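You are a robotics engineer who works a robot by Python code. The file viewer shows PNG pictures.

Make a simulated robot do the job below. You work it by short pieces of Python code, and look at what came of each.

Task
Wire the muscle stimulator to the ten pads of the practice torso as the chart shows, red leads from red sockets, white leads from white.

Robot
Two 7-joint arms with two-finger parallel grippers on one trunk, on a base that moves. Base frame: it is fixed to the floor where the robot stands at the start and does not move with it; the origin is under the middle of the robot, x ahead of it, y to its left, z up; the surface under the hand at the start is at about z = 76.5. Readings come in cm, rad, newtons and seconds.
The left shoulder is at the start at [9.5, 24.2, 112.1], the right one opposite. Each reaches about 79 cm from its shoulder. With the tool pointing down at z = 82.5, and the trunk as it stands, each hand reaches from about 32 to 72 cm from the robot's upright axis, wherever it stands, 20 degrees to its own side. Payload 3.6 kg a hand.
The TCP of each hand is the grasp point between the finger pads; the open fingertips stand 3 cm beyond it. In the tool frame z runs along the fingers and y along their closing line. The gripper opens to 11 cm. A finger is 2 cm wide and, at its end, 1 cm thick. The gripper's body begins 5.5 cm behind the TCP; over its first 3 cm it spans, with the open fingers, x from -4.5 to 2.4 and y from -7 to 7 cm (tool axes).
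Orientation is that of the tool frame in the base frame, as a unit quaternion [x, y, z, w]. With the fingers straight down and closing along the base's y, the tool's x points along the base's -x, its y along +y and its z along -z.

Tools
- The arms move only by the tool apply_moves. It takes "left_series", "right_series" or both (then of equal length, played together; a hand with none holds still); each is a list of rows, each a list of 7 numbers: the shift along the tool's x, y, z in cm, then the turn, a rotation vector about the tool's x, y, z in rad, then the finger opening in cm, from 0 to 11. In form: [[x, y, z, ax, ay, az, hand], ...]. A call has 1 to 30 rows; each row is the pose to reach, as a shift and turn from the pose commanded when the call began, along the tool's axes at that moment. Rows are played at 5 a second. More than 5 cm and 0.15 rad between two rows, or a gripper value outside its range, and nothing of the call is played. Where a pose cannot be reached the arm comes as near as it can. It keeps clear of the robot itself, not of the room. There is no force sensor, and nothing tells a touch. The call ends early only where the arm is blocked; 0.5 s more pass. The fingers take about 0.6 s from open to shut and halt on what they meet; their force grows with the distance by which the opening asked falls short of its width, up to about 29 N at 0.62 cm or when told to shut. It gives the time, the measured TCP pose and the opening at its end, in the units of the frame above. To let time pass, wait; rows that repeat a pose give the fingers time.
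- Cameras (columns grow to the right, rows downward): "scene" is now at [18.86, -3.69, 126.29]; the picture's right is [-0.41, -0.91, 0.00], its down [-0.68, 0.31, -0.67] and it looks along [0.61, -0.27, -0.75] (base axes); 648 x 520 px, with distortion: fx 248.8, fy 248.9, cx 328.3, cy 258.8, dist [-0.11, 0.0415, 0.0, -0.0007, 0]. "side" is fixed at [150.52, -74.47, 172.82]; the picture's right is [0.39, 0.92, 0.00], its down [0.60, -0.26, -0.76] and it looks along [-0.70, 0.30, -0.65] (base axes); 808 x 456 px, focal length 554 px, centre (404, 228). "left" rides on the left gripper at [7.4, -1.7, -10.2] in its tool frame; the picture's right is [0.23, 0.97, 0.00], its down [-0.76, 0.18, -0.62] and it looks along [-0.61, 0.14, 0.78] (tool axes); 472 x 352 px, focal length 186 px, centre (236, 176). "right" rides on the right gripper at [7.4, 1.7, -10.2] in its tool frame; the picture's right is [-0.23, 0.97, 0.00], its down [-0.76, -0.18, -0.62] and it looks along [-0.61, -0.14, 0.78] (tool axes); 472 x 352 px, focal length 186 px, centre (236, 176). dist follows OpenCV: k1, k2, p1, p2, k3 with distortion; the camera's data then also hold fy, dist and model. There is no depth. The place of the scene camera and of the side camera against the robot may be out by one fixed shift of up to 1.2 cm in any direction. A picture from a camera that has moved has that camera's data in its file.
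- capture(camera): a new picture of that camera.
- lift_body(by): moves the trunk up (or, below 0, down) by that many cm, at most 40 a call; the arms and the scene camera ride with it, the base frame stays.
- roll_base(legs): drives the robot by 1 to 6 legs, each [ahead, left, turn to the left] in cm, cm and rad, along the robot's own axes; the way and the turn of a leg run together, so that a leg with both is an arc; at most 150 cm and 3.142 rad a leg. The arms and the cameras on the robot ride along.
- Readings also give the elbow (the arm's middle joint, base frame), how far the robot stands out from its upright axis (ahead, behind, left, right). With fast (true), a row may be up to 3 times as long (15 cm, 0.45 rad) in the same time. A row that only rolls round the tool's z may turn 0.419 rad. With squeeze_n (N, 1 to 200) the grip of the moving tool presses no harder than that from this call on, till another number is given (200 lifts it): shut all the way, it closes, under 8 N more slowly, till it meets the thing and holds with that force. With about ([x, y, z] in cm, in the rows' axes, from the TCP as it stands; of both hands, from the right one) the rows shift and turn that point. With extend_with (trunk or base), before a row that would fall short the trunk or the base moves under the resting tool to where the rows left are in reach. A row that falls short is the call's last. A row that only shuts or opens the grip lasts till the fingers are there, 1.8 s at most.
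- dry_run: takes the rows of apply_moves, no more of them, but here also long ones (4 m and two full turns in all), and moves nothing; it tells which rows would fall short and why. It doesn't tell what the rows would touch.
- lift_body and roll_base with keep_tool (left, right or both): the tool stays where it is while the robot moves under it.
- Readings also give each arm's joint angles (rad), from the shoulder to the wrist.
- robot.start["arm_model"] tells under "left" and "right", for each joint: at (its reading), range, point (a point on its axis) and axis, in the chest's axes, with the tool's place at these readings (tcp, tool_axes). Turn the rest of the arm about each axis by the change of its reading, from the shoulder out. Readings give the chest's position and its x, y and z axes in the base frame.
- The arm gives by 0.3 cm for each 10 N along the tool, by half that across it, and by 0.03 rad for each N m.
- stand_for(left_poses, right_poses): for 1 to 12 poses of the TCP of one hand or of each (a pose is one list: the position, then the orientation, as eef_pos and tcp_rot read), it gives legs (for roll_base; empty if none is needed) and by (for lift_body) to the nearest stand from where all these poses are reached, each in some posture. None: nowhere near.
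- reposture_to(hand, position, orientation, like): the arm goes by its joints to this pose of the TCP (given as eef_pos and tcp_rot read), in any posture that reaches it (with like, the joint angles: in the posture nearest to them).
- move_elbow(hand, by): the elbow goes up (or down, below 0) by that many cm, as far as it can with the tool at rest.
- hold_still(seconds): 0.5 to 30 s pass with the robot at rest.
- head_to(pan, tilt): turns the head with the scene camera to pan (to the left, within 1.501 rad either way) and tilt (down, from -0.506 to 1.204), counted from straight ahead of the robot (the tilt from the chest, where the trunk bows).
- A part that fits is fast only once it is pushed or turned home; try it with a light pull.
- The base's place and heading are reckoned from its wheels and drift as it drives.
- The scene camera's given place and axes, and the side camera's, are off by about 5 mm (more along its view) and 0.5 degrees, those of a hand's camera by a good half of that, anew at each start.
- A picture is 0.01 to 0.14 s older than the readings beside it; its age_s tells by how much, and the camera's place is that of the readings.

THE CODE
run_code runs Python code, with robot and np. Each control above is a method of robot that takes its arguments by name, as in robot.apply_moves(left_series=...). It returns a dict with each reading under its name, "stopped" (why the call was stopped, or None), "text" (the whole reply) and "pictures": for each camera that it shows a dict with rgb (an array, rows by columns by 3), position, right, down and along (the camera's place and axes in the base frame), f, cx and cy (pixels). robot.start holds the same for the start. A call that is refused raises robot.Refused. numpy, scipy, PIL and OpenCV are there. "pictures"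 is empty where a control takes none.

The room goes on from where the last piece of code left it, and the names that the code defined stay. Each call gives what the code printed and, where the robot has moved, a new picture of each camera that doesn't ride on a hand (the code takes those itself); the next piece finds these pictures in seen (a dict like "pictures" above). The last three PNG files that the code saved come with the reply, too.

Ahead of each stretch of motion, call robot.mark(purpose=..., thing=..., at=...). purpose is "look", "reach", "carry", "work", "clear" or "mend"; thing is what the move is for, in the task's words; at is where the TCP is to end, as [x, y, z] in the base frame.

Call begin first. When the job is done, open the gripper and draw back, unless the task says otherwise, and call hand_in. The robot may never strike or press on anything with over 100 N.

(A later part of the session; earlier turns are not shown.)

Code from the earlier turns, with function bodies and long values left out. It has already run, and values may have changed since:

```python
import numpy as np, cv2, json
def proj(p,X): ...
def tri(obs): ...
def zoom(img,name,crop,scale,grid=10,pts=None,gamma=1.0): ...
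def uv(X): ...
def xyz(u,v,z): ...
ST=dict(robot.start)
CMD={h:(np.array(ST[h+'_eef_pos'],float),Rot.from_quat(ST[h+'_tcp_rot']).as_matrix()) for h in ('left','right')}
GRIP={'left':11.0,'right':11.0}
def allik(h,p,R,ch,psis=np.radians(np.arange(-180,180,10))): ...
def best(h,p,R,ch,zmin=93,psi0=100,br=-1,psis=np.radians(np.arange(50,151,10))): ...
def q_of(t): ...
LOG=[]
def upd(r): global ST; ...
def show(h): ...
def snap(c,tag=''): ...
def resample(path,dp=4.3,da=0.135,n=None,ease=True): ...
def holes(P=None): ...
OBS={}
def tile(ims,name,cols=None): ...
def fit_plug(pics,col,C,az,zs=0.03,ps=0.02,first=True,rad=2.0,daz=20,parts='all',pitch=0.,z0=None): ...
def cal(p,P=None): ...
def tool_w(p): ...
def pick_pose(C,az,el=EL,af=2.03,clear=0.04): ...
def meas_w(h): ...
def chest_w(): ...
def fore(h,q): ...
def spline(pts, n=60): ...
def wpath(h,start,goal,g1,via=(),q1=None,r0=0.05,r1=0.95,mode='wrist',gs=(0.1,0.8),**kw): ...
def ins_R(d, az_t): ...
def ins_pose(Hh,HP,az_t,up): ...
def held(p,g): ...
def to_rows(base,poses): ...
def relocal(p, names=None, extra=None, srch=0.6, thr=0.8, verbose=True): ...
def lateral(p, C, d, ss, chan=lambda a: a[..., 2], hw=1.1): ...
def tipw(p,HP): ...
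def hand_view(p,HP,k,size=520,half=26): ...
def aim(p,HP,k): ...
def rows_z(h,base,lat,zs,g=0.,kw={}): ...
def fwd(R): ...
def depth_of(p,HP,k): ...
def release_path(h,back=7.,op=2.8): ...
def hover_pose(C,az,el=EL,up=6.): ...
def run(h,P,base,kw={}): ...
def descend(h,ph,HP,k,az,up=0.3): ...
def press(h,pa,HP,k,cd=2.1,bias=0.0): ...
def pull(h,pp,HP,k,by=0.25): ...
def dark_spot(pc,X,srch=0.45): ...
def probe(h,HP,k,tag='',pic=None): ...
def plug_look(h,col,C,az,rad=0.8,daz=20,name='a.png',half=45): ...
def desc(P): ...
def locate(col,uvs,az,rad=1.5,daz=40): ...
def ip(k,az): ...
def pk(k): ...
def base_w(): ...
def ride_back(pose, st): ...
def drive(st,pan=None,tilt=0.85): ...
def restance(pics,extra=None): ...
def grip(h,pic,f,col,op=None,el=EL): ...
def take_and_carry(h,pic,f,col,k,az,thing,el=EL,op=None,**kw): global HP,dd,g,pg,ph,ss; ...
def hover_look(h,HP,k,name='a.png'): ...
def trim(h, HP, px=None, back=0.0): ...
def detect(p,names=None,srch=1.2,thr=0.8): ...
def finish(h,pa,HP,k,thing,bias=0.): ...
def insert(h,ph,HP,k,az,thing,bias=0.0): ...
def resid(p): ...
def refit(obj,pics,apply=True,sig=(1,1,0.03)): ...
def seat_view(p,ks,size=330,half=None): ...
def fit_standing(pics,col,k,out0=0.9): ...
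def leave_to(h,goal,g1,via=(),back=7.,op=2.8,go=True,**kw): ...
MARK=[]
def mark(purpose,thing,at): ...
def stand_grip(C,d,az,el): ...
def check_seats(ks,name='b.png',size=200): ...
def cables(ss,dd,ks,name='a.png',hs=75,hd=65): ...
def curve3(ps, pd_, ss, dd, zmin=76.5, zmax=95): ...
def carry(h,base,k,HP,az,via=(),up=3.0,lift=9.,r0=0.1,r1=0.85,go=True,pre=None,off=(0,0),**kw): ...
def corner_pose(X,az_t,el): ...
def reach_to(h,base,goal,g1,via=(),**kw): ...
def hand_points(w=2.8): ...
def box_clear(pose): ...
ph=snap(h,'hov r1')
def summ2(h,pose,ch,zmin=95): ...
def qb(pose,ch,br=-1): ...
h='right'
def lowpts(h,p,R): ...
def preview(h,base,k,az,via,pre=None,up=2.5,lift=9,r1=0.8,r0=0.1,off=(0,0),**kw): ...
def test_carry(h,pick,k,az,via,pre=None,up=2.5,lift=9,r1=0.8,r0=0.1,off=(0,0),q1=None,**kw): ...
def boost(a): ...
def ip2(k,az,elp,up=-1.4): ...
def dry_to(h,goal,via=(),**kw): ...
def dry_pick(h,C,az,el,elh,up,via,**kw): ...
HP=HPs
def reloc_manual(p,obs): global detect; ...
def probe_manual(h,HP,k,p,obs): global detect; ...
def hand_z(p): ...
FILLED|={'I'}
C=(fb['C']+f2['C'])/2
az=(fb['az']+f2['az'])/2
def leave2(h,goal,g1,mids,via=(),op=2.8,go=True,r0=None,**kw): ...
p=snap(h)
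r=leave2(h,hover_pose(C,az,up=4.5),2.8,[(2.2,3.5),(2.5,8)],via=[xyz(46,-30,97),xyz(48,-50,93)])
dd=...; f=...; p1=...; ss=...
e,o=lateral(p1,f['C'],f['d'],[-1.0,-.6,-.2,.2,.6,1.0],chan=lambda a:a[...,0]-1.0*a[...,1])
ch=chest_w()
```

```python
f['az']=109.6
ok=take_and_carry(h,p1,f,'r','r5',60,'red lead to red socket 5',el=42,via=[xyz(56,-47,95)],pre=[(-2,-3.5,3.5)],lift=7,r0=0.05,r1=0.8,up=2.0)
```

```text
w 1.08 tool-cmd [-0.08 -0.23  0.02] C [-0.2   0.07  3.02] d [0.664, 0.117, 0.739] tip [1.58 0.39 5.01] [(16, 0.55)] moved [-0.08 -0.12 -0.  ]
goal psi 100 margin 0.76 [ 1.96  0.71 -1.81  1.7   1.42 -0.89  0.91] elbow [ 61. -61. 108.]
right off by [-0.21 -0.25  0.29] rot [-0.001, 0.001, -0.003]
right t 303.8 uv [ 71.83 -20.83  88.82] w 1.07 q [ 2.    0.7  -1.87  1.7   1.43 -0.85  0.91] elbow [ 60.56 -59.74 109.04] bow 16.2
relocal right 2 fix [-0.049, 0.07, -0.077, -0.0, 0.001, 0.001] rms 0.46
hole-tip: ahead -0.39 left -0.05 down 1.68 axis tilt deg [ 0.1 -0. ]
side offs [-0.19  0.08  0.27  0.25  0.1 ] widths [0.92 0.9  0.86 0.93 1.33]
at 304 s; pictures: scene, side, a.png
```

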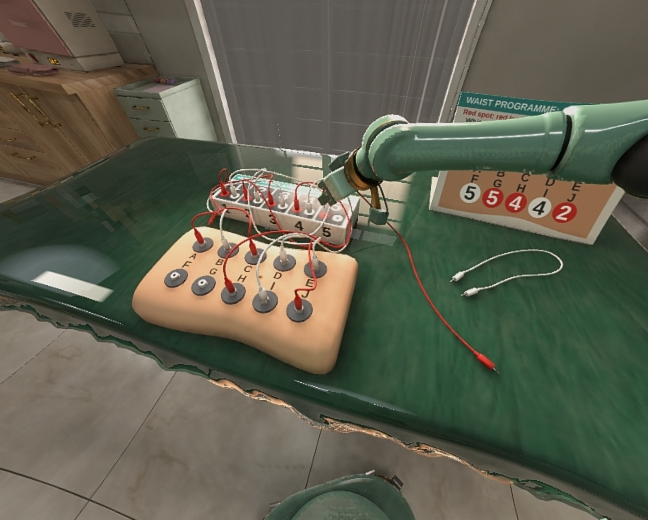

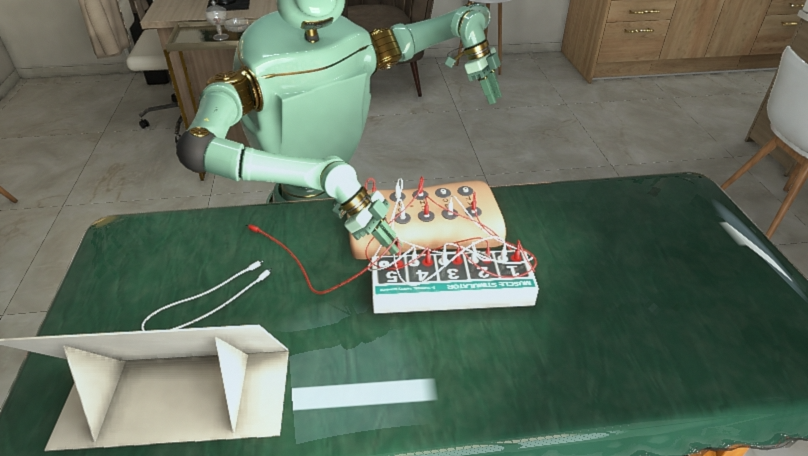

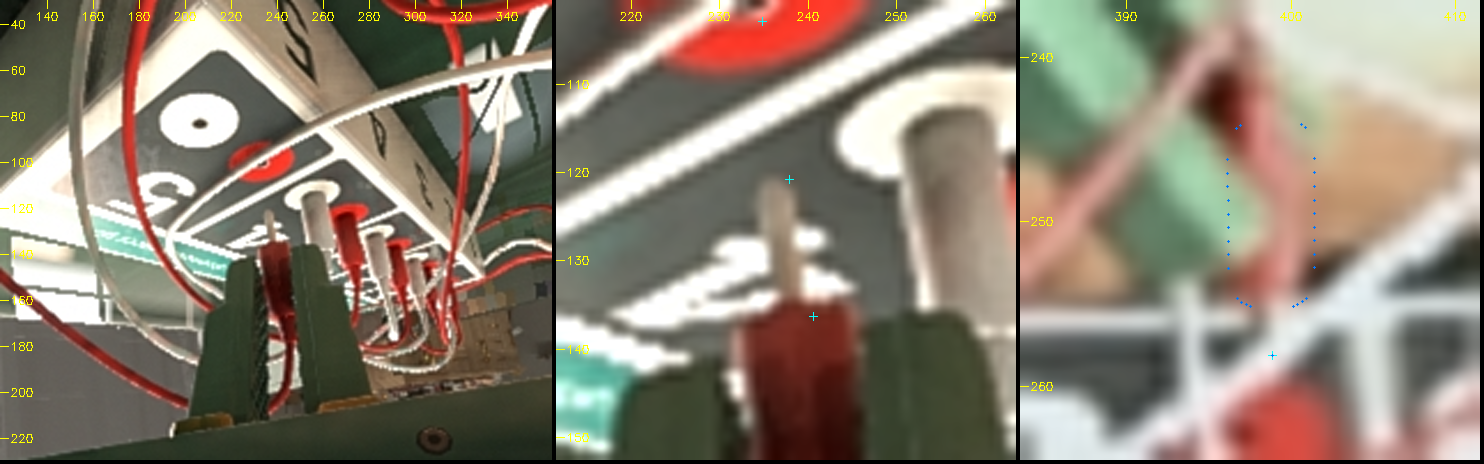

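```python
trim(h,HP,(236.4,121.5))
tile([zoom(ph['rgb'],None,(185,60,305,150),6,10,pts=proj(cal(ph),np.array([holes()['r5'],holes()['w5']]))),zoom(dd['rgb'],None,(375,245,420,290),12,10,pts=proj(cal(dd),np.array([holes()['r5'],holes()['w5']])))],'a.png')
print([(k,v) for k,v in OBS.items() if k[0]==ph['id']])
```

```text
trim [-0.03 -0.14 -0.02]
[((239, 'r5'), array([233.79, 100.86])), ((239, 'w5'), array([206.47,  83.41]))]
at 304 s; pictures: a.png
```

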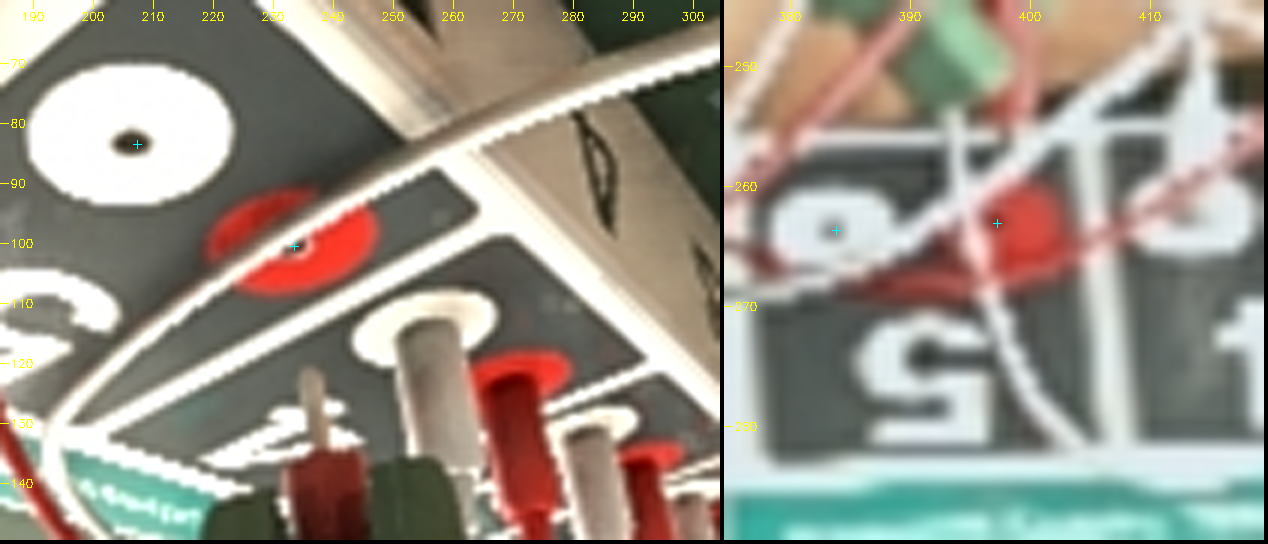

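```python
def curve3b(ps,pd_,a,b):
    ca,cb=cal(a),cal(b);pd_=np.array(pd_,float);t=np.linspace(0,len(pd_)-1,400);Q=np.stack([np.interp(t,np.arange(len(pd_)),pd_[:,i]) for i in(0,1)],1);out=[]
    for q in ps:
        c=[tri([(ca,*q),(cb,*w)]) for w in Q];e=np.array([x[1][0] if 81<x[0][2]<90 else 9 for x in c]);j=e.argmin();out.append(c[j][0]);print(q,uv(c[j][0]),round(e[j],2))
    return np.array(out)
X=curve3b([(202,121),(212,112),(222,104.5),(232,97.5),(243,91),(256,84.5),(272,77.5)],[(404,281),(400,277),(397.7,272),(396.2,268),(395.2,264),(394.3,260),(393.8,256),(393.2,250),(392.5,240)],ph,dd)
print(uv(holes()['r5']))
```

```text
(202, 121) [ 77.19 -19.59  82.39] 0.0
(212, 112) [ 75.44 -19.89  82.38] 0.0
(222, 104.5) [ 74.05 -20.02  82.39] 0.0
(232, 97.5) [ 72.86 -20.07  82.4 ] 0.0
(243, 91) [ 71.72 -20.09  82.47] 0.0
(256, 84.5) [ 70.55 -20.06  82.59] 0.0
(272, 77.5) [ 69.28 -20.01  82.78] 0.0
[ 73.15 -19.52  82.3 ]
at 304 s; pictures: none, as the robot has not moved
```

```python
base=tool_w(ph);S0=holes()['r5']+xyz(-1.35,0.35,0)
g0=ins_pose(S0,HP,60,0.2)
mark('work','push the strand off red socket 5',g0[0])
run(h,[(g0[0]+[0,0,0.8],g0[1],0.),(g0[0]+[0,0,0.2],g0[1],0.),(*g0,0.)],base)
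pa=probe(h,HP,'r5','beside');print('tip',uv(tipw(pa,HP)[0]),'cmd',uv(CMD[h][0]+CMD[h][1]@HP['tip']))
tile([zoom(pa['rgb'],None,(185,80,295,160),7,10,pts=proj(cal(pa),np.array([holes()['r5'],holes()['w5'],tipw(pa,HP)[0]])))],'a.png')
```

```text
beside t 304.8 depth -0.24 cmd-depth -0.20 ahead 0.35 left -1.36 tilt -0.03 -0.06 ['w5'] 
tip [ 71.8  -19.13  82.54] cmd [ 71.8  -19.17  82.5 ]
at 305 s; pictures: scene, side, a.png
```

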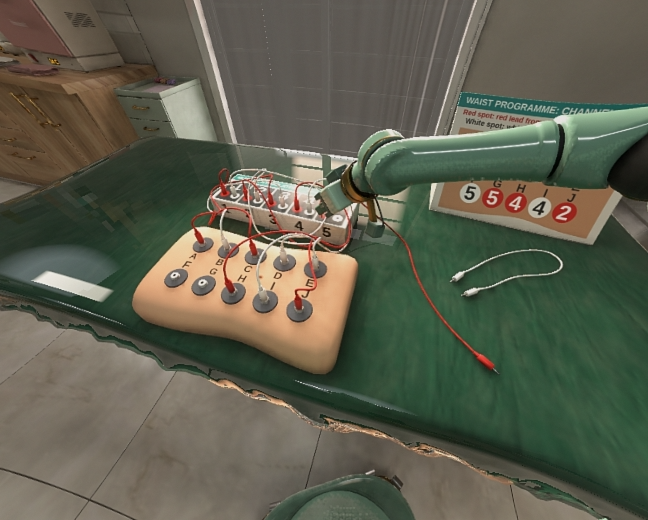

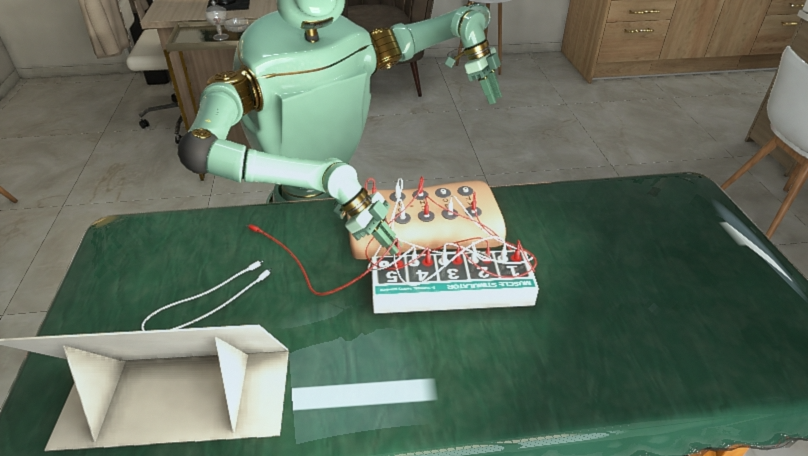

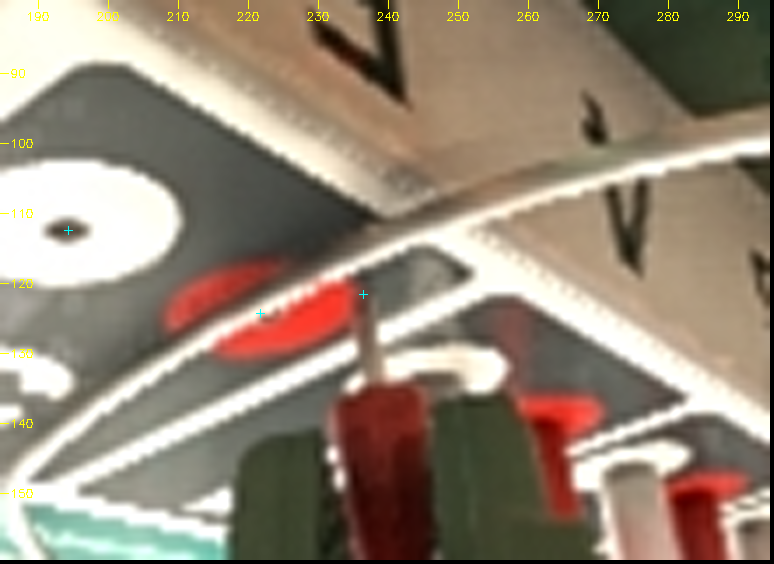

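```python
b=tool_w(pa);R=b[1];gi=ins_pose(holes()['r5'],HP,60,0.3)
P=[(b[0]+xyz(0,0,-0.17),R,0.),(b[0]+xyz(0,-1.0,-0.17),R,0.),(b[0]+xyz(0,-1.95,-0.17),R,0.),(b[0]+xyz(0,-1.95,-0.17),R,0.),(b[0]+xyz(0.6,-1.1,0.1),R,0.),(*gi,0.)]
run(h,P,b)
pa=probe(h,HP,'r5','above');dd=snap('side')
tile([zoom(pa['rgb'],None,(185,80,295,160),7,10,pts=proj(cal(pa),np.array([holes()['r5'],holes()['w5'],tipw(pa,HP)[0]]))),zoom(dd['rgb'],None,(375,245,420,290),12,10,pts=proj(cal(dd),np.array([holes()['r5'],holes()['w5']])))],'a.png')
```

```text
above  t 306.5 depth -0.29 cmd-depth -0.30 ahead 0.04 left 0.08 tilt -0.12 0.07 ['r5', 'w5'] [-0.21 -0.17]
at 306 s; pictures: scene, side, a.png
```

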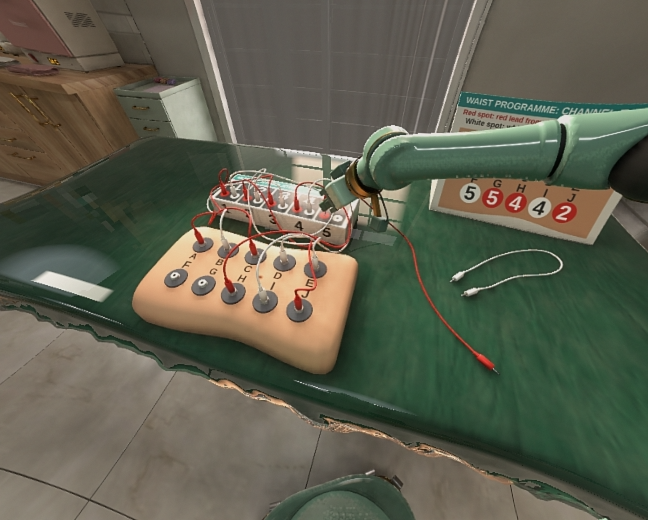

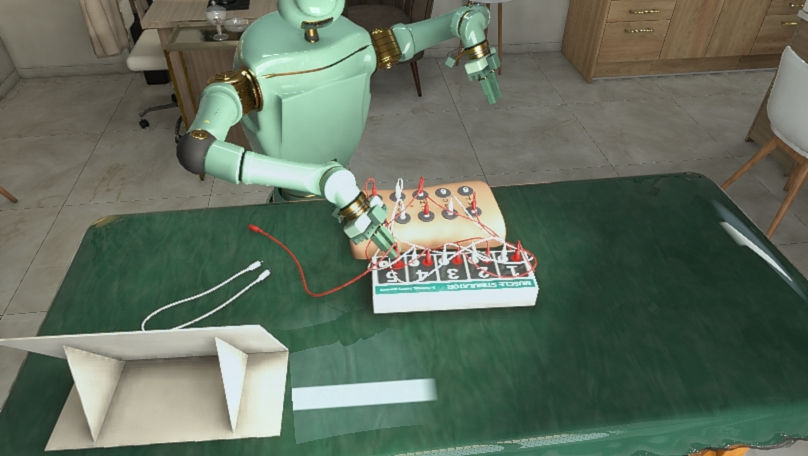

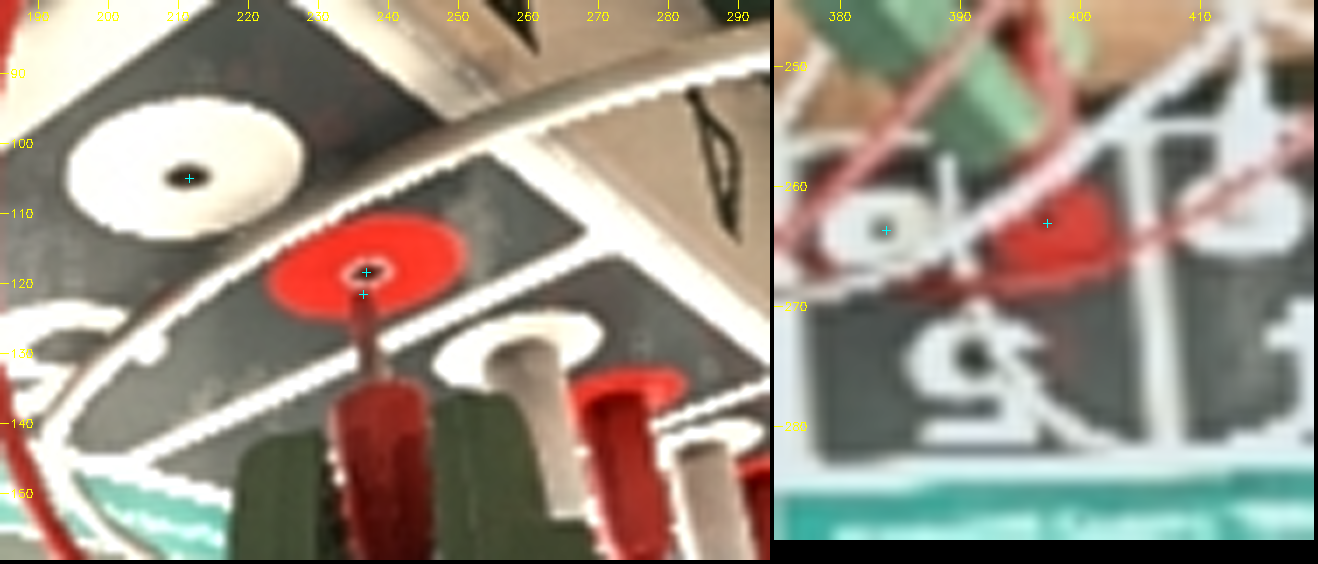

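```python
res_=finish(h,pa,HP,'r5','red plug into red socket 5');print([round(p['tool'][0][2],2) for p in res_]);show(h)
```

```text
press  t 308.3 depth 1.41 cmd-depth 2.06 ahead -0.12 left -0.05 tilt 0.86 -0.17 ['w5'] 
pull   t 308.9 depth 1.38 cmd-depth 1.19 ahead -0.06 left -0.06 tilt 0.04 0.06 ['w5'] 
[np.float64(87.43), np.float64(85.68), np.float64(85.72)]
right t 308.9 uv [ 71.41 -21.01  85.72] w 1.07 q [ 1.95  0.7  -1.89  1.7   1.33 -0.8   0.95] elbow [ 60.77 -60.   107.14] bow 16.3
at 309 s; pictures: scene, side, a.png
```

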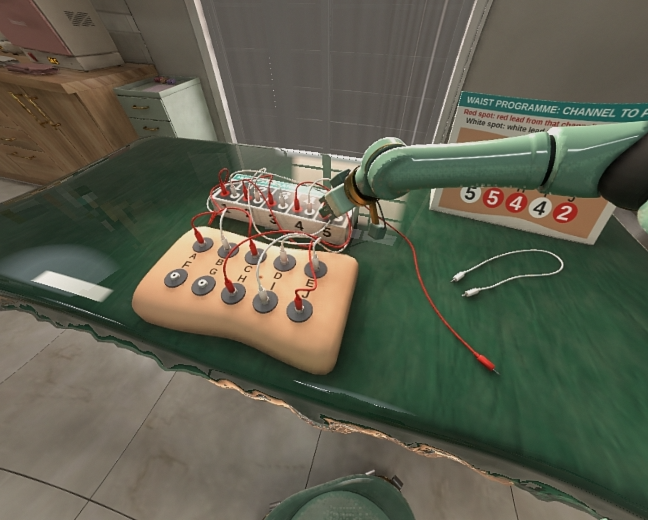

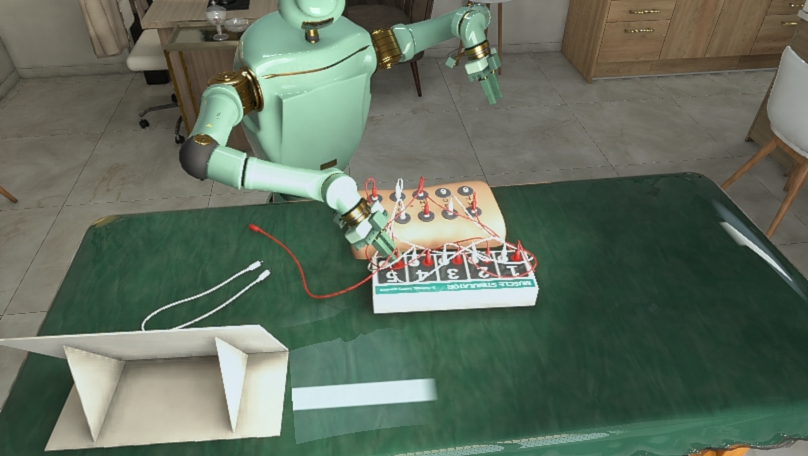

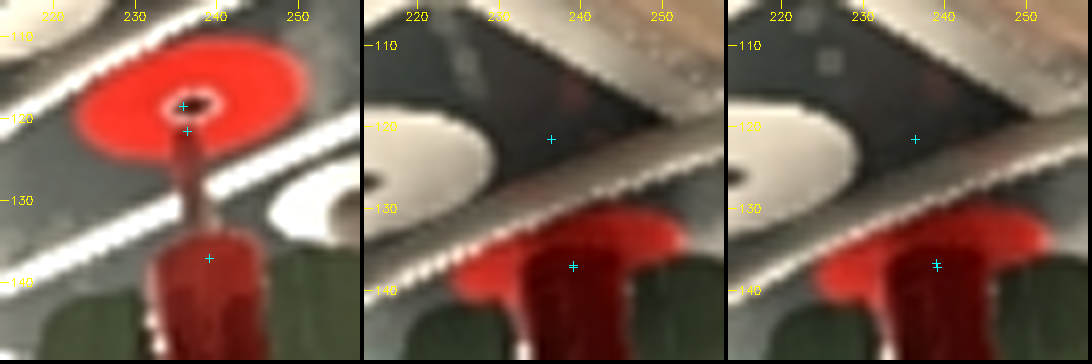

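```python
FILLED|={'r5'}
fb=locate('r',(254,229),233-15.8)
ss=snap('scene');f2=fit_plug([ss],'r',fb['C'],fb['az'],rad=1.5,daz=25,zs=0.001,ps=0.001);print('scene',uv(f2['C']),f2['az'],f2['rms'])
C=(fb['C']+f2['C'])/2;az=0.3*fb['az']+0.7*f2['az'];ch=chest_w();PS=np.radians(np.arange(80,131,5))
print([(el,round(q_of(best(h,*pick_pose(C,az,el),ch,psis=PS)),2)) for el in(42,44,46)])
mark('reach','other plug of the red lead 5',pick_pose(C,az)[0])
r=leave_to(h,hover_pose(C,az,el=50,up=4.5),2.8,via=[xyz(62,-37,94),xyz(54.5,-48,88.5)],op=2.2,back=8,psis=np.radians(np.arange(90,121,5)))
if r:
    p1,f=plug_look(h,'r',C,az,0.8)
    ss=snap('scene');relocal(ss,verbose=False);dd=snap('side');cables(ss,dd,['r4','w4','r5','w5'],'b.png',hs=55,hd=60)
```

```text
side plug [ 49.43 -55.12  77.1 ] 203.4 [(32, 0.44)]
scene [ 49.5  -54.81  77.1 ] 218.05005864664247 [(34, 0.39)]
[(42, np.float64(0.22)), (44, np.float64(0.26)), (46, np.float64(0.27))]
goal psi 110 margin 0.19 [ 2.2   1.03 -2.25  2.2   2.67 -2.07  1.42] elbow [ 58. -71. 110.]
right t 313.0 uv [ 50.   -53.38  84.07] w 2.77 q [ 2.25  1.03 -2.31  2.22  2.66 -2.04  1.4 ] elbow [ 57.33 -70.54 111.11] bow 16.3
plug [ 49.64 -54.98  77.1 ] 218.0 [(35, 0.37)]
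at 313 s; pictures: scene, side, a.png, b.png
```

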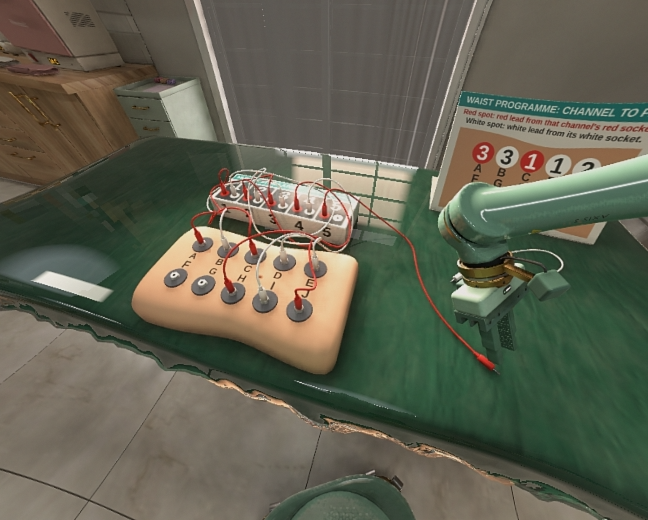

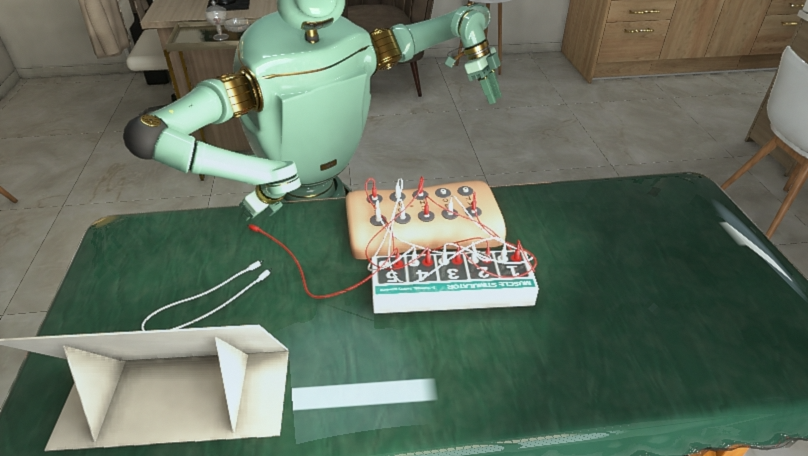

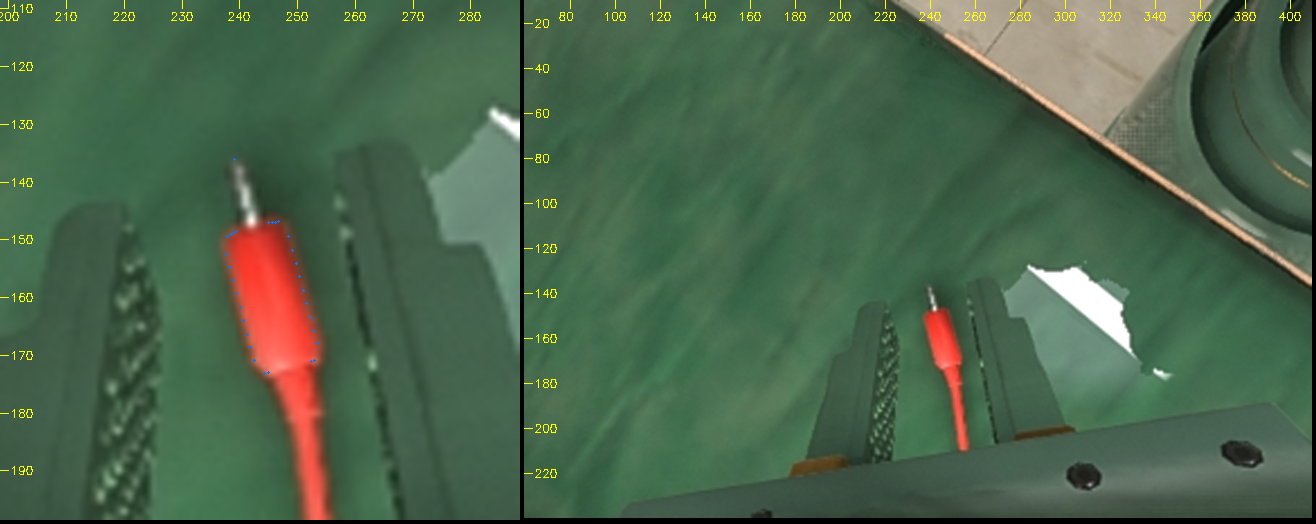

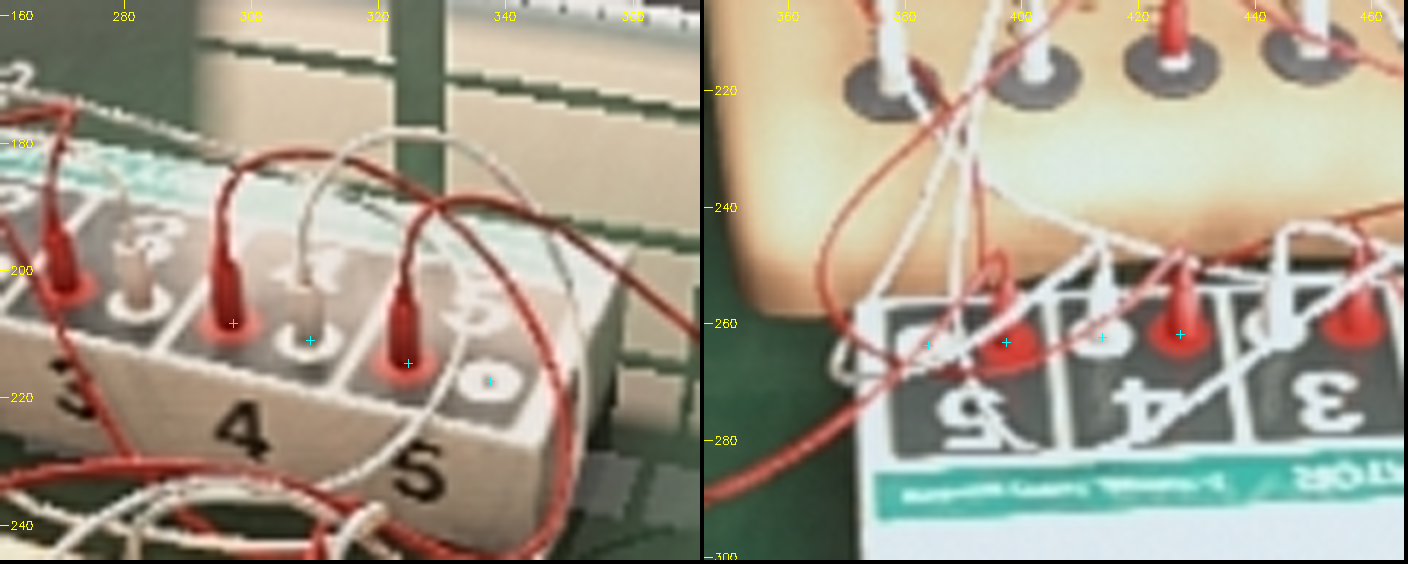

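```python
via=[xyz(51.5,-43,100),xyz(50,-27,112),xyz(46.5,-9,111)]
test_carry(h,pick_pose(f['C'],f['az'],43),'G',45,via,pre=[(0,0,6)],lift=6,r0=0.0,r1=0.72)
```

```text
goal psi 100 margin 0.34 [ 1.97 -0.06 -1.7   1.72  1.44 -1.7   2.15] elbow [ 54. -38. 109.]
20 rows
[ 51. -53.  82.] tip [ 48. -57.  79.] body low [ 49. -43.  82.] z [-0.38 -0.58 -0.72] x [-0.44 -0.57  0.69]
[ 51. -48.  93.] tip [ 50. -51.  89.] body low [ 49. -38.  95.] z [-0.11 -0.46 -0.88] x [-0.59 -0.68  0.43]
[ 51. -39. 103.] tip [ 51. -42.  98.] body low [ 48. -30. 106.] z [ 0.14 -0.25 -0.96] x [-0.65 -0.75  0.1 ]
[ 50. -29. 110.] tip [ 51. -30. 105.] body low [ 42. -26. 113.] z [ 0.33  0.03 -0.94] x [-0.63 -0.74 -0.25]
[ 48. -17. 111.] tip [ 49. -16. 106.] body low [ 39. -15. 114.] z [ 0.45  0.35 -0.82] x [-0.56 -0.61 -0.56]
[ 46.  -8. 105.] tip [ 48.  -6. 100.] body low [ 37. -14. 106.] z [ 0.47  0.47 -0.74] x [-0.53 -0.53 -0.67]
[46. -6. 92.] tip [48. -4. 88.] body low [ 37. -12.  94.] z [ 0.47  0.47 -0.74] x [-0.53 -0.53 -0.67]
[46. -6. 91.] tip [48. -4. 86.] body low [ 37. -12.  92.] z [ 0.47  0.47 -0.74] x [-0.53 -0.53 -0.67]
every row is in reach
at 313 s; pictures: scene, side
```

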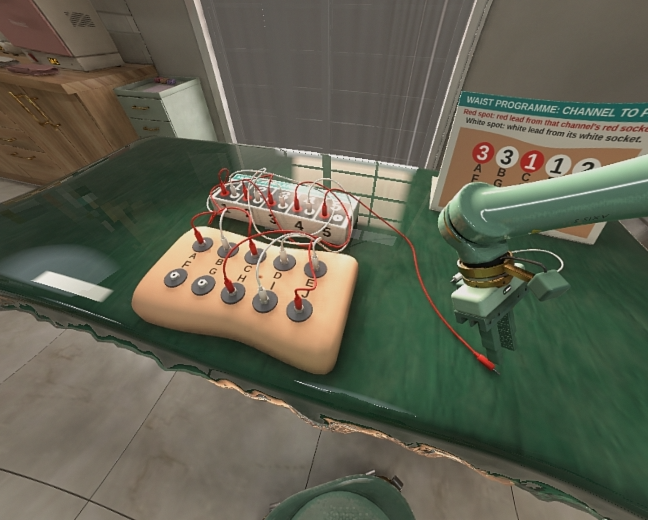

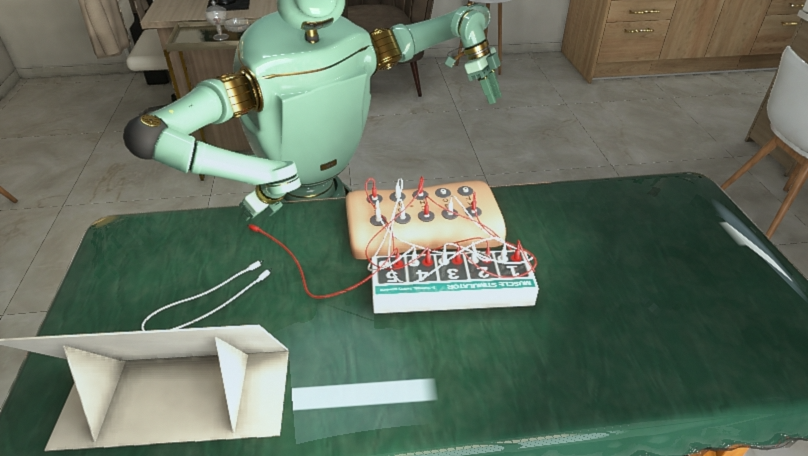

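```python
ok=take_and_carry(h,p1,f,'r','G',45,'red lead 5 to pad G',el=43,via=via,pre=[(0,0,6)],lift=6,r0=0.0,r1=0.72,up=2.5)
```

```text
w 1.02 tool-cmd [0.11 0.15 0.09] C [-0.17 -0.03  3.16] d [0.679, -0.015, 0.734] tip [ 1.66 -0.07  5.14] [(28, 0.45)] moved [ 0.03 -0.05 -0.  ]
goal psi 100 margin 0.34 [ 1.97 -0.06 -1.7   1.73  1.43 -1.71  2.16] elbow [ 54. -38. 109.]
right t 319.0 uv [45.36 -5.17 90.69] w 1.01 q [ 2.21 -0.13 -1.91  1.73  1.49 -1.42  2.2 ] elbow [ 50.94 -36.69 115.43] bow 16.2
relocal right 2 fix [-0.037, 0.033, -0.007, 0.0, 0.0, 0.001] rms 0.06
hole-tip: ahead -0.05 left -0.16 down 2.53 axis tilt deg [-0.1  0.2]
side offs [ 0.07  0.18  0.15  0.03 -0.04] widths [0.95 0.94 0.93 1.1  1.05]
at 319 s; pictures: scene, side, a.png
```

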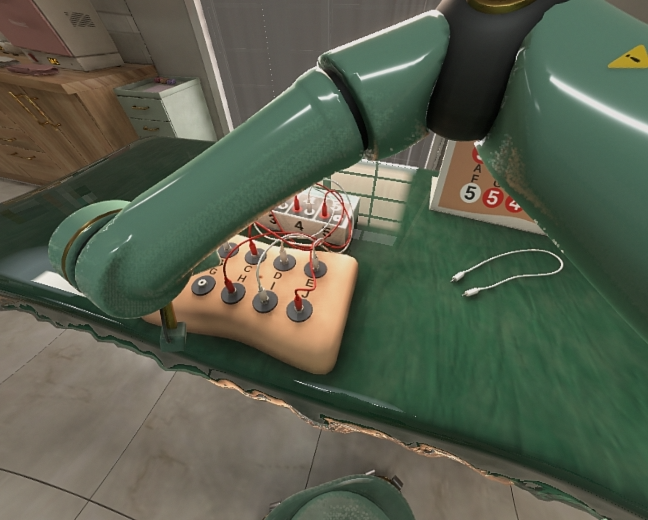

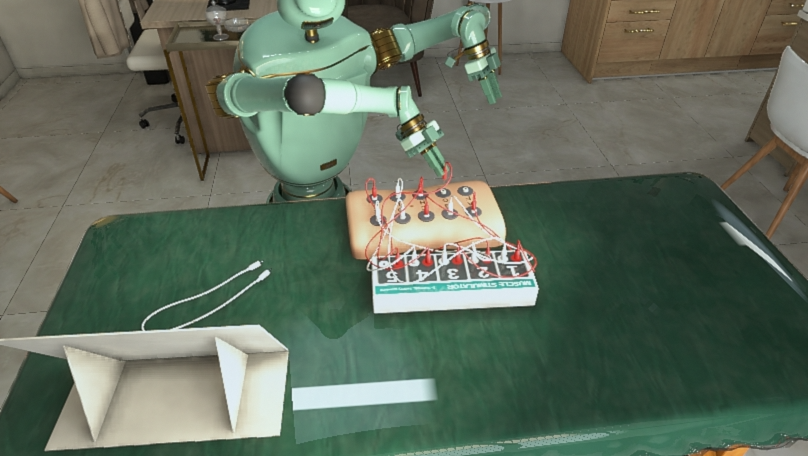

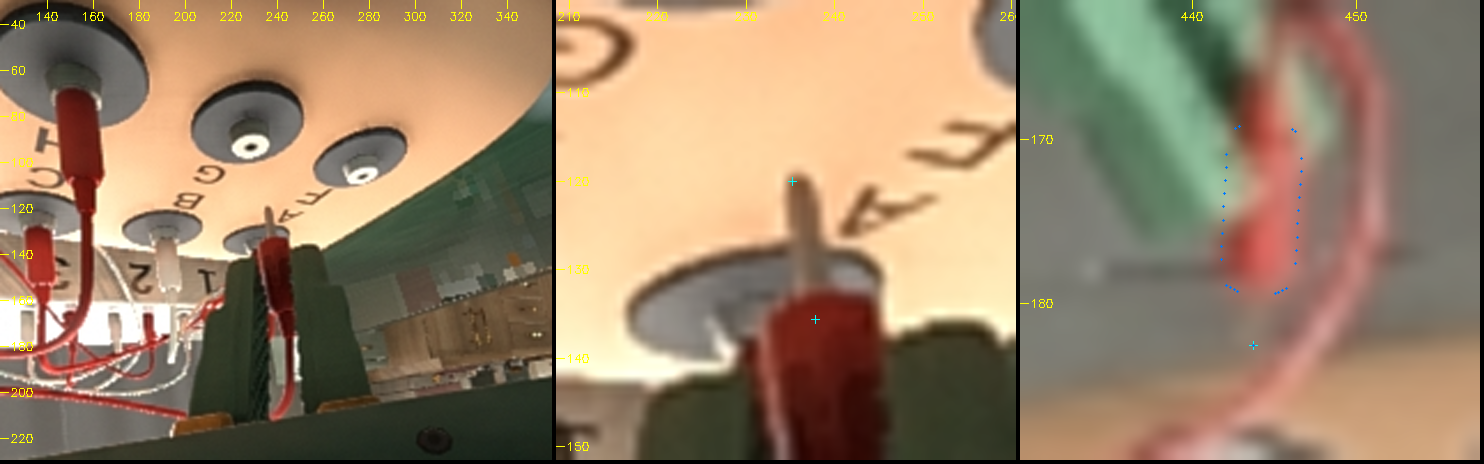

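```python
trim(h,HP,(235.7,119.9))
def finish2(h,pa,HP,k,thing):
    # as finish, but the depth is reckoned by the arm's own reading
    ims=[pa]
    if k in pa['n'] and np.linalg.norm(pa['err'][:2])<0.22 and -0.5<pa['depth']<-0.12:
        mark('work',thing,tool_w(pa)[0]-[0,0,1.7])
        pp=press(h,pa,HP,k);dz=pa['depth']+hand_z(pa)-hand_z(pp);print('depth by the arm',round(dz,2));ims.append(pp)
        if dz>1.25:
            pp['fix']=pa['fix'].copy();pl=pull(h,pp,HP,k);ims.append(pl);print('after pull',round(pa['depth']+hand_z(pa)-hand_z(pl),2))
    tile([hand_view(p,HP,k,400,half=22) for p in ims],'a.png');return ims
pa=descend(h,ph,HP,'G',45);res_=finish2(h,pa,HP,'G','red plug into pad G');show(h)
```

```text
trim [-0.    0.05  0.  ]
above  t 320.1 depth -0.35 cmd-depth -0.31 ahead 0.03 left 0.19 tilt 0.27 0.06 ['F', 'G'] [ 0.08 -0.01]
press  t 321.8 depth 1.37 cmd-depth 2.06 ahead -0.10 left 0.01 tilt 1.30 0.03 ['F'] 
depth by the arm 1.45
pull   t 322.6 depth 1.34 cmd-depth 1.17 ahead -0.04 left -0.00 tilt -0.06 -0.10 ['F'] 
after pull 1.26
right t 322.6 uv [45.43 -5.34 86.97] w 1.03 q [ 2.13 -0.14 -1.97  1.72  1.39 -1.41  2.25] elbow [ 51.15 -36.24 113.19] bow 16.3
at 323 s; pictures: scene, side, a.png
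```

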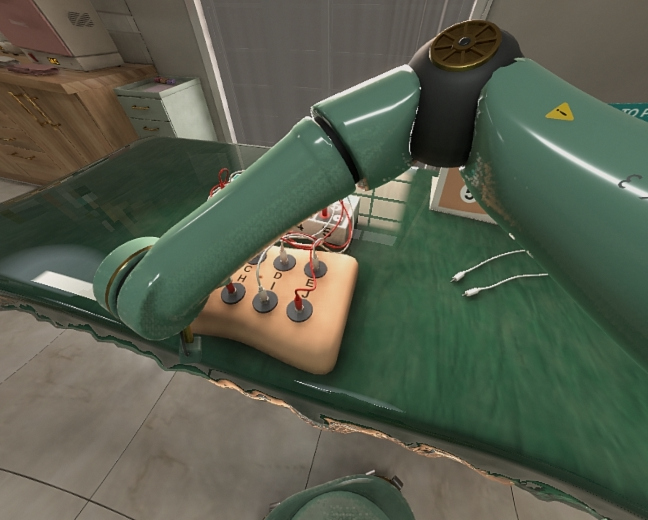

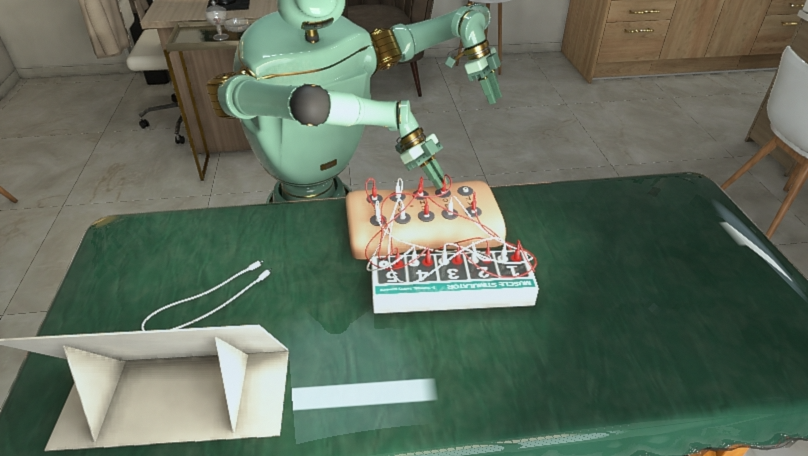

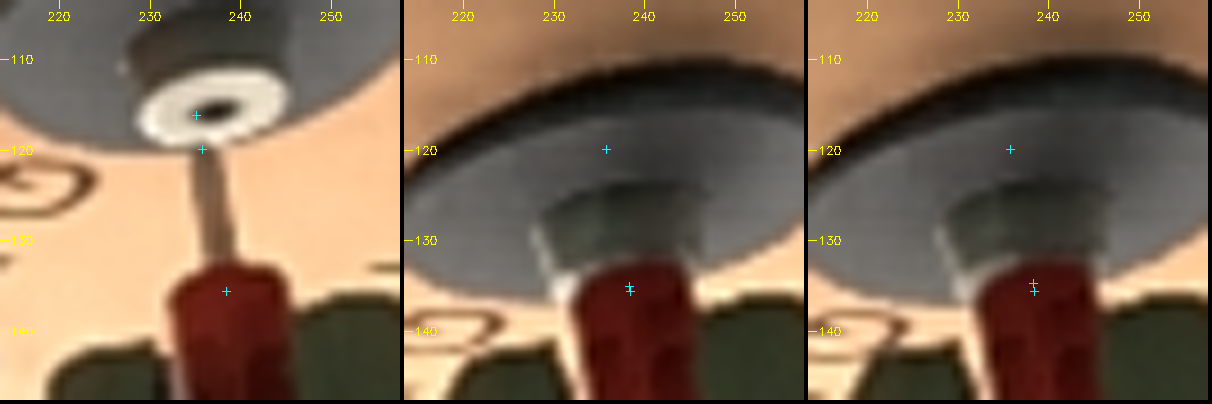

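```python
def shift_px(a,b,box):
    x0,y0,x1,y1=box;A=a['rgb'][y0:y1,x0:x1].mean(2).astype(np.float32);B=b['rgb'][y0:y1,x0:x1].mean(2).astype(np.float32)
    W=np.eye(2,3,dtype=np.float32);cc,W=cv2.findTransformECC(A,B,W,cv2.MOTION_TRANSLATION,(3,200,1e-6),None,1);return W[:,2].round(2),round(cc,3)
for nm,(a,b) in dict(G=(res_[1],res_[2]),H=(LOG[199],LOG[200]),I=(LOG[228],LOG[229])).items():
    print(nm,'pad',shift_px(a,b,(212,104,262,130)),'fingers',shift_px(a,b,(212,140,262,175)),'z',a['tool'][0][2],b['tool'][0][2],'ages',a['age_s'],b['age_s'])
pn=snap(h);print('now',shift_px(res_[1],pn,(212,104,262,130)),shift_px(res_[1],pn,(212,140,262,175)),pn['tool'][0][2])
tile([zoom(p['rgb'],None,(222,118,254,146),14,10) for p in(res_[1],res_[2],pn)],'a.png')
```

```text
G pad (array([-0.03, -0.38], dtype=float32), 0.965) fingers (array([0.01, 0.35], dtype=float32), 0.979) z 86.78 86.97 ages 0.038 0.036
H pad (array([-0.01, -0.11], dtype=float32), 0.996) fingers (array([0.02, 0.11], dtype=float32), 0.994) z 86.54 86.56 ages 0.03 0.029
I pad (array([ 0.05, -0.51], dtype=float32), 0.985) fingers (array([0.06, 0.53], dtype=float32), 0.944) z 86.22 86.24 ages 0.035 0.034
now (array([-0.02, -0.38], dtype=float32), 0.965) (array([0.02, 0.34], dtype=float32), 0.979) 86.97
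at 323 s; pictures: a.png
```

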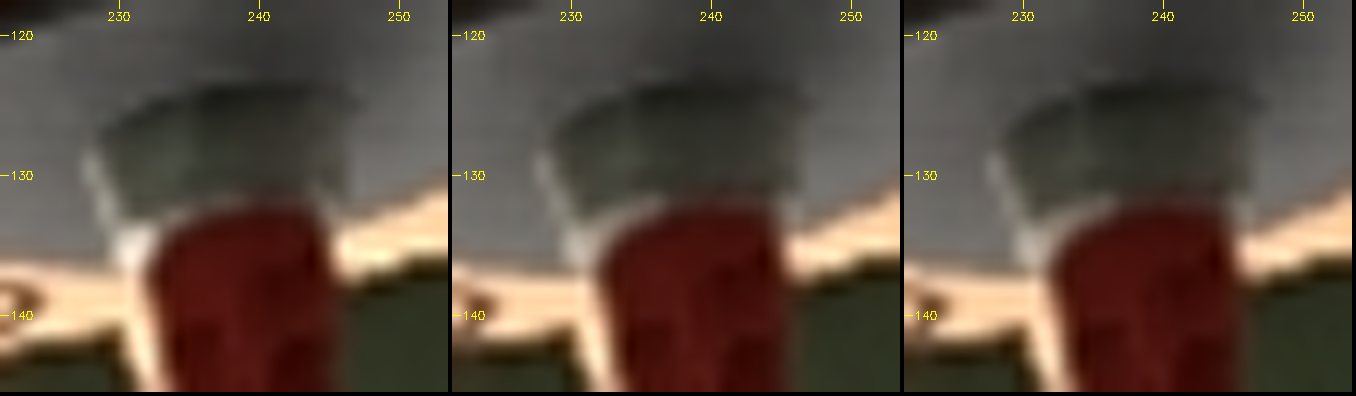

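```python
FILLED|={'G'};ch=chest_w();PS=np.radians(np.arange(70,151,5))
for el in(42,48,54): print(el,'F',[(a_,round(q_of(best(h,*ip2('F',a_,el),ch,psis=PS)),2)) for a_ in(35,45,55,65)])
fb=locate('w',(263,275),129-15.8)
ss=snap('scene');f2=fit_plug([ss],'w',fb['C'],fb['az'],rad=1.5,daz=25,zs=0.001,ps=0.001);print('scene',uv(f2['C']),f2['az'],f2['rms'])
C=(fb['C']+f2['C'])/2;az=0.3*fb['az']+0.7*f2['az']
mark('reach','white lead for channel 5',pick_pose(C,az)[0])
r=leave_to(h,hover_pose(C,az,up=5),2.8,via=[xyz(47,-22,99),xyz(60,-42,95)],op=2.8,back=8)
if r:
    p1,f=plug_look(h,'w',C,az,0.8)
    ss=snap('scene');relocal(ss,verbose=False);dd=snap('side');cables(ss,dd,['r4','w4','r5','w5'],'b.png',hs=55,hd=60)
    check_seats(['G','H','I','J','w4','r5'],'c.png')
```

```text
42 F [(35, np.float64(0.07)), (45, np.float64(0.16)), (55, np.float64(0.24)), (65, np.float64(0.31))]
48 F [(35, np.float64(0.07)), (45, np.float64(0.18)), (55, np.float64(0.27)), (65, np.float64(0.35))]
54 F [(35, np.float64(0.08)), (45, np.float64(0.18)), (55, np.float64(0.29)), (65, np.float64(0.38))]
side plug [ 67.62 -51.31  77.1 ] 125.9 [(33, 0.29)]
scene [ 67.69 -51.02  77.1 ] 123.70315299489602 [(35, 0.41)]
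goal psi 150 margin 0.21 [-0.71  2.3   0.1   1.32 -2.65 -1.66  1.21] elbow [ 58. -68. 115.]
DRY right hand would fall short: row 6, 7, 8, 9, 10, 11, 12, 13, 14, 15, 16, 17, 18, 19, 20, 21, 22, 23, 24, 25, 26, 27, 28, 29, 30 (row 6: the arm would meet the robot's body; short by 1.1 cm and 0.087 rad; another posture of the arm reaches the last pose; with extend_with the robot looks for a place from which the rows are in reach)
at 323 s; pictures: scene, side
```

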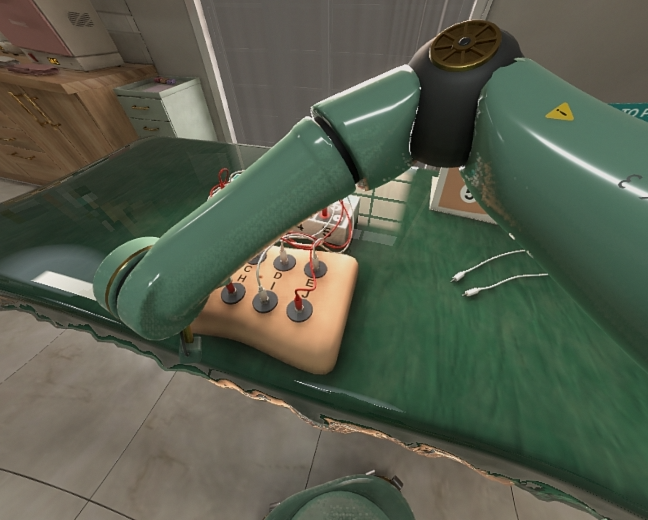

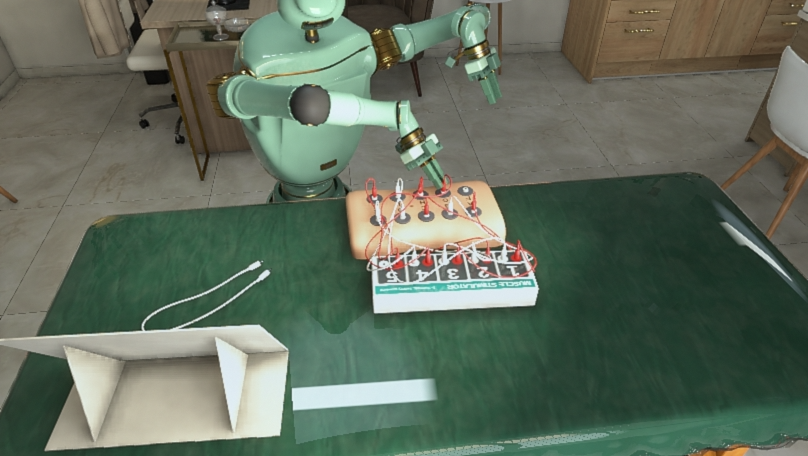

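```python
def best2(h,p,R,ch,psis=np.radians(np.arange(55,141,5)),zmin=92):
    s=[t for t in allik(h,p,R,ch,psis) if t[3][2]>zmin and t[2][2]<0.6 and t[2][5]<0 and t[2][4]>0 and t[2][6]>-0.5]
    return max(s,key=lambda t:min(t[1],0.5)-0.001*abs(t[0]-100)) if s else None
Cb,azb=C,az
fa=locate('w',(253,265),126-15.8);fa2=fit_plug([ss],'w',fa['C'],fa['az'],rad=1.5,daz=25,zs=0.001,ps=0.001);print('scene',uv(fa2['C']),fa2['az'])
Ca=(fa['C']+fa2['C'])/2;aza=0.3*fa['az']+0.7*fa2['az']
for nm,(c_,a_) in dict(b=(Cb,azb),a=(Ca,aza)).items():
    for el in(42,48,54):
        for up in(0,4):
            t=best2(h,*hover_pose(c_,a_,el,up),ch);print(nm,el,up,None if t is None else (t[0],round(t[1],2),t[2],uv(t[3]).round(0)))
tile([zoom(ss['rgb'],None,(430,230,580,320),6,20)],'a.png')
```

```text
side plug [ 64.07 -53.83  77.1 ] 110.5 [(34, 0.32)]
scene [ 64.14 -53.54  77.1 ] 109.36940065299774
b 42 0 (70, np.float64(0.09), array([ 0.94,  1.04, -0.59,  1.25,  2.78, -2.29,  2.16]), array([ 54., -74.,  94.]))
b 42 4 None
b 48 0 (70, np.float64(0.2), array([ 0.91,  1.06, -0.56,  1.35,  2.66, -2.23,  2.17]), array([ 53., -74.,  94.]))
b 48 4 (75, np.float64(0.1), array([ 1.06,  1.15, -0.72,  1.4 ,  2.76, -2.2 ,  2.2 ]), array([ 54., -76.,  97.]))
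b 54 0 (70, np.float64(0.31), array([ 0.89,  1.08, -0.54,  1.45,  2.55, -2.18,  2.2 ]), array([ 53., -75.,  94.]))
b 54 4 (75, np.float64(0.21), array([ 1.06,  1.17, -0.71,  1.49,  2.66, -2.15,  2.23]), array([ 54., -76.,  98.]))
a 42 0 (70, np.float64(0.23), array([ 0.36,  1.11, -0.04,  1.57,  2.63, -2.02,  2.22]), array([ 48., -80.,  92.]))
a 42 4 (70, np.float64(0.15), array([ 0.37,  1.17,  0.  ,  1.62,  2.71, -2.06,  2.32]), array([ 48., -80.,  94.]))
a 48 0 (70, np.float64(0.33), array([ 0.35,  1.13, -0.03,  1.65,  2.53, -2.  ,  2.27]), array([ 47., -80.,  93.]))
a 48 4 (75, np.float64(0.23), array([ 0.37,  1.25, -0.05,  1.69,  2.63, -1.95,  2.29]), array([ 48., -81.,  96.]))
a 54 0 (70, np.float64(0.43), array([ 0.34,  1.14, -0.02,  1.72,  2.44, -1.98,  2.33]), array([ 48., -80.,  93.]))
a 54 4 (75, np.float64(0.32), array([ 0.38,  1.27, -0.05,  1.76,  2.54, -1.94,  2.35]), array([ 48., -81.,  97.]))
at 323 s; pictures: a.png
```

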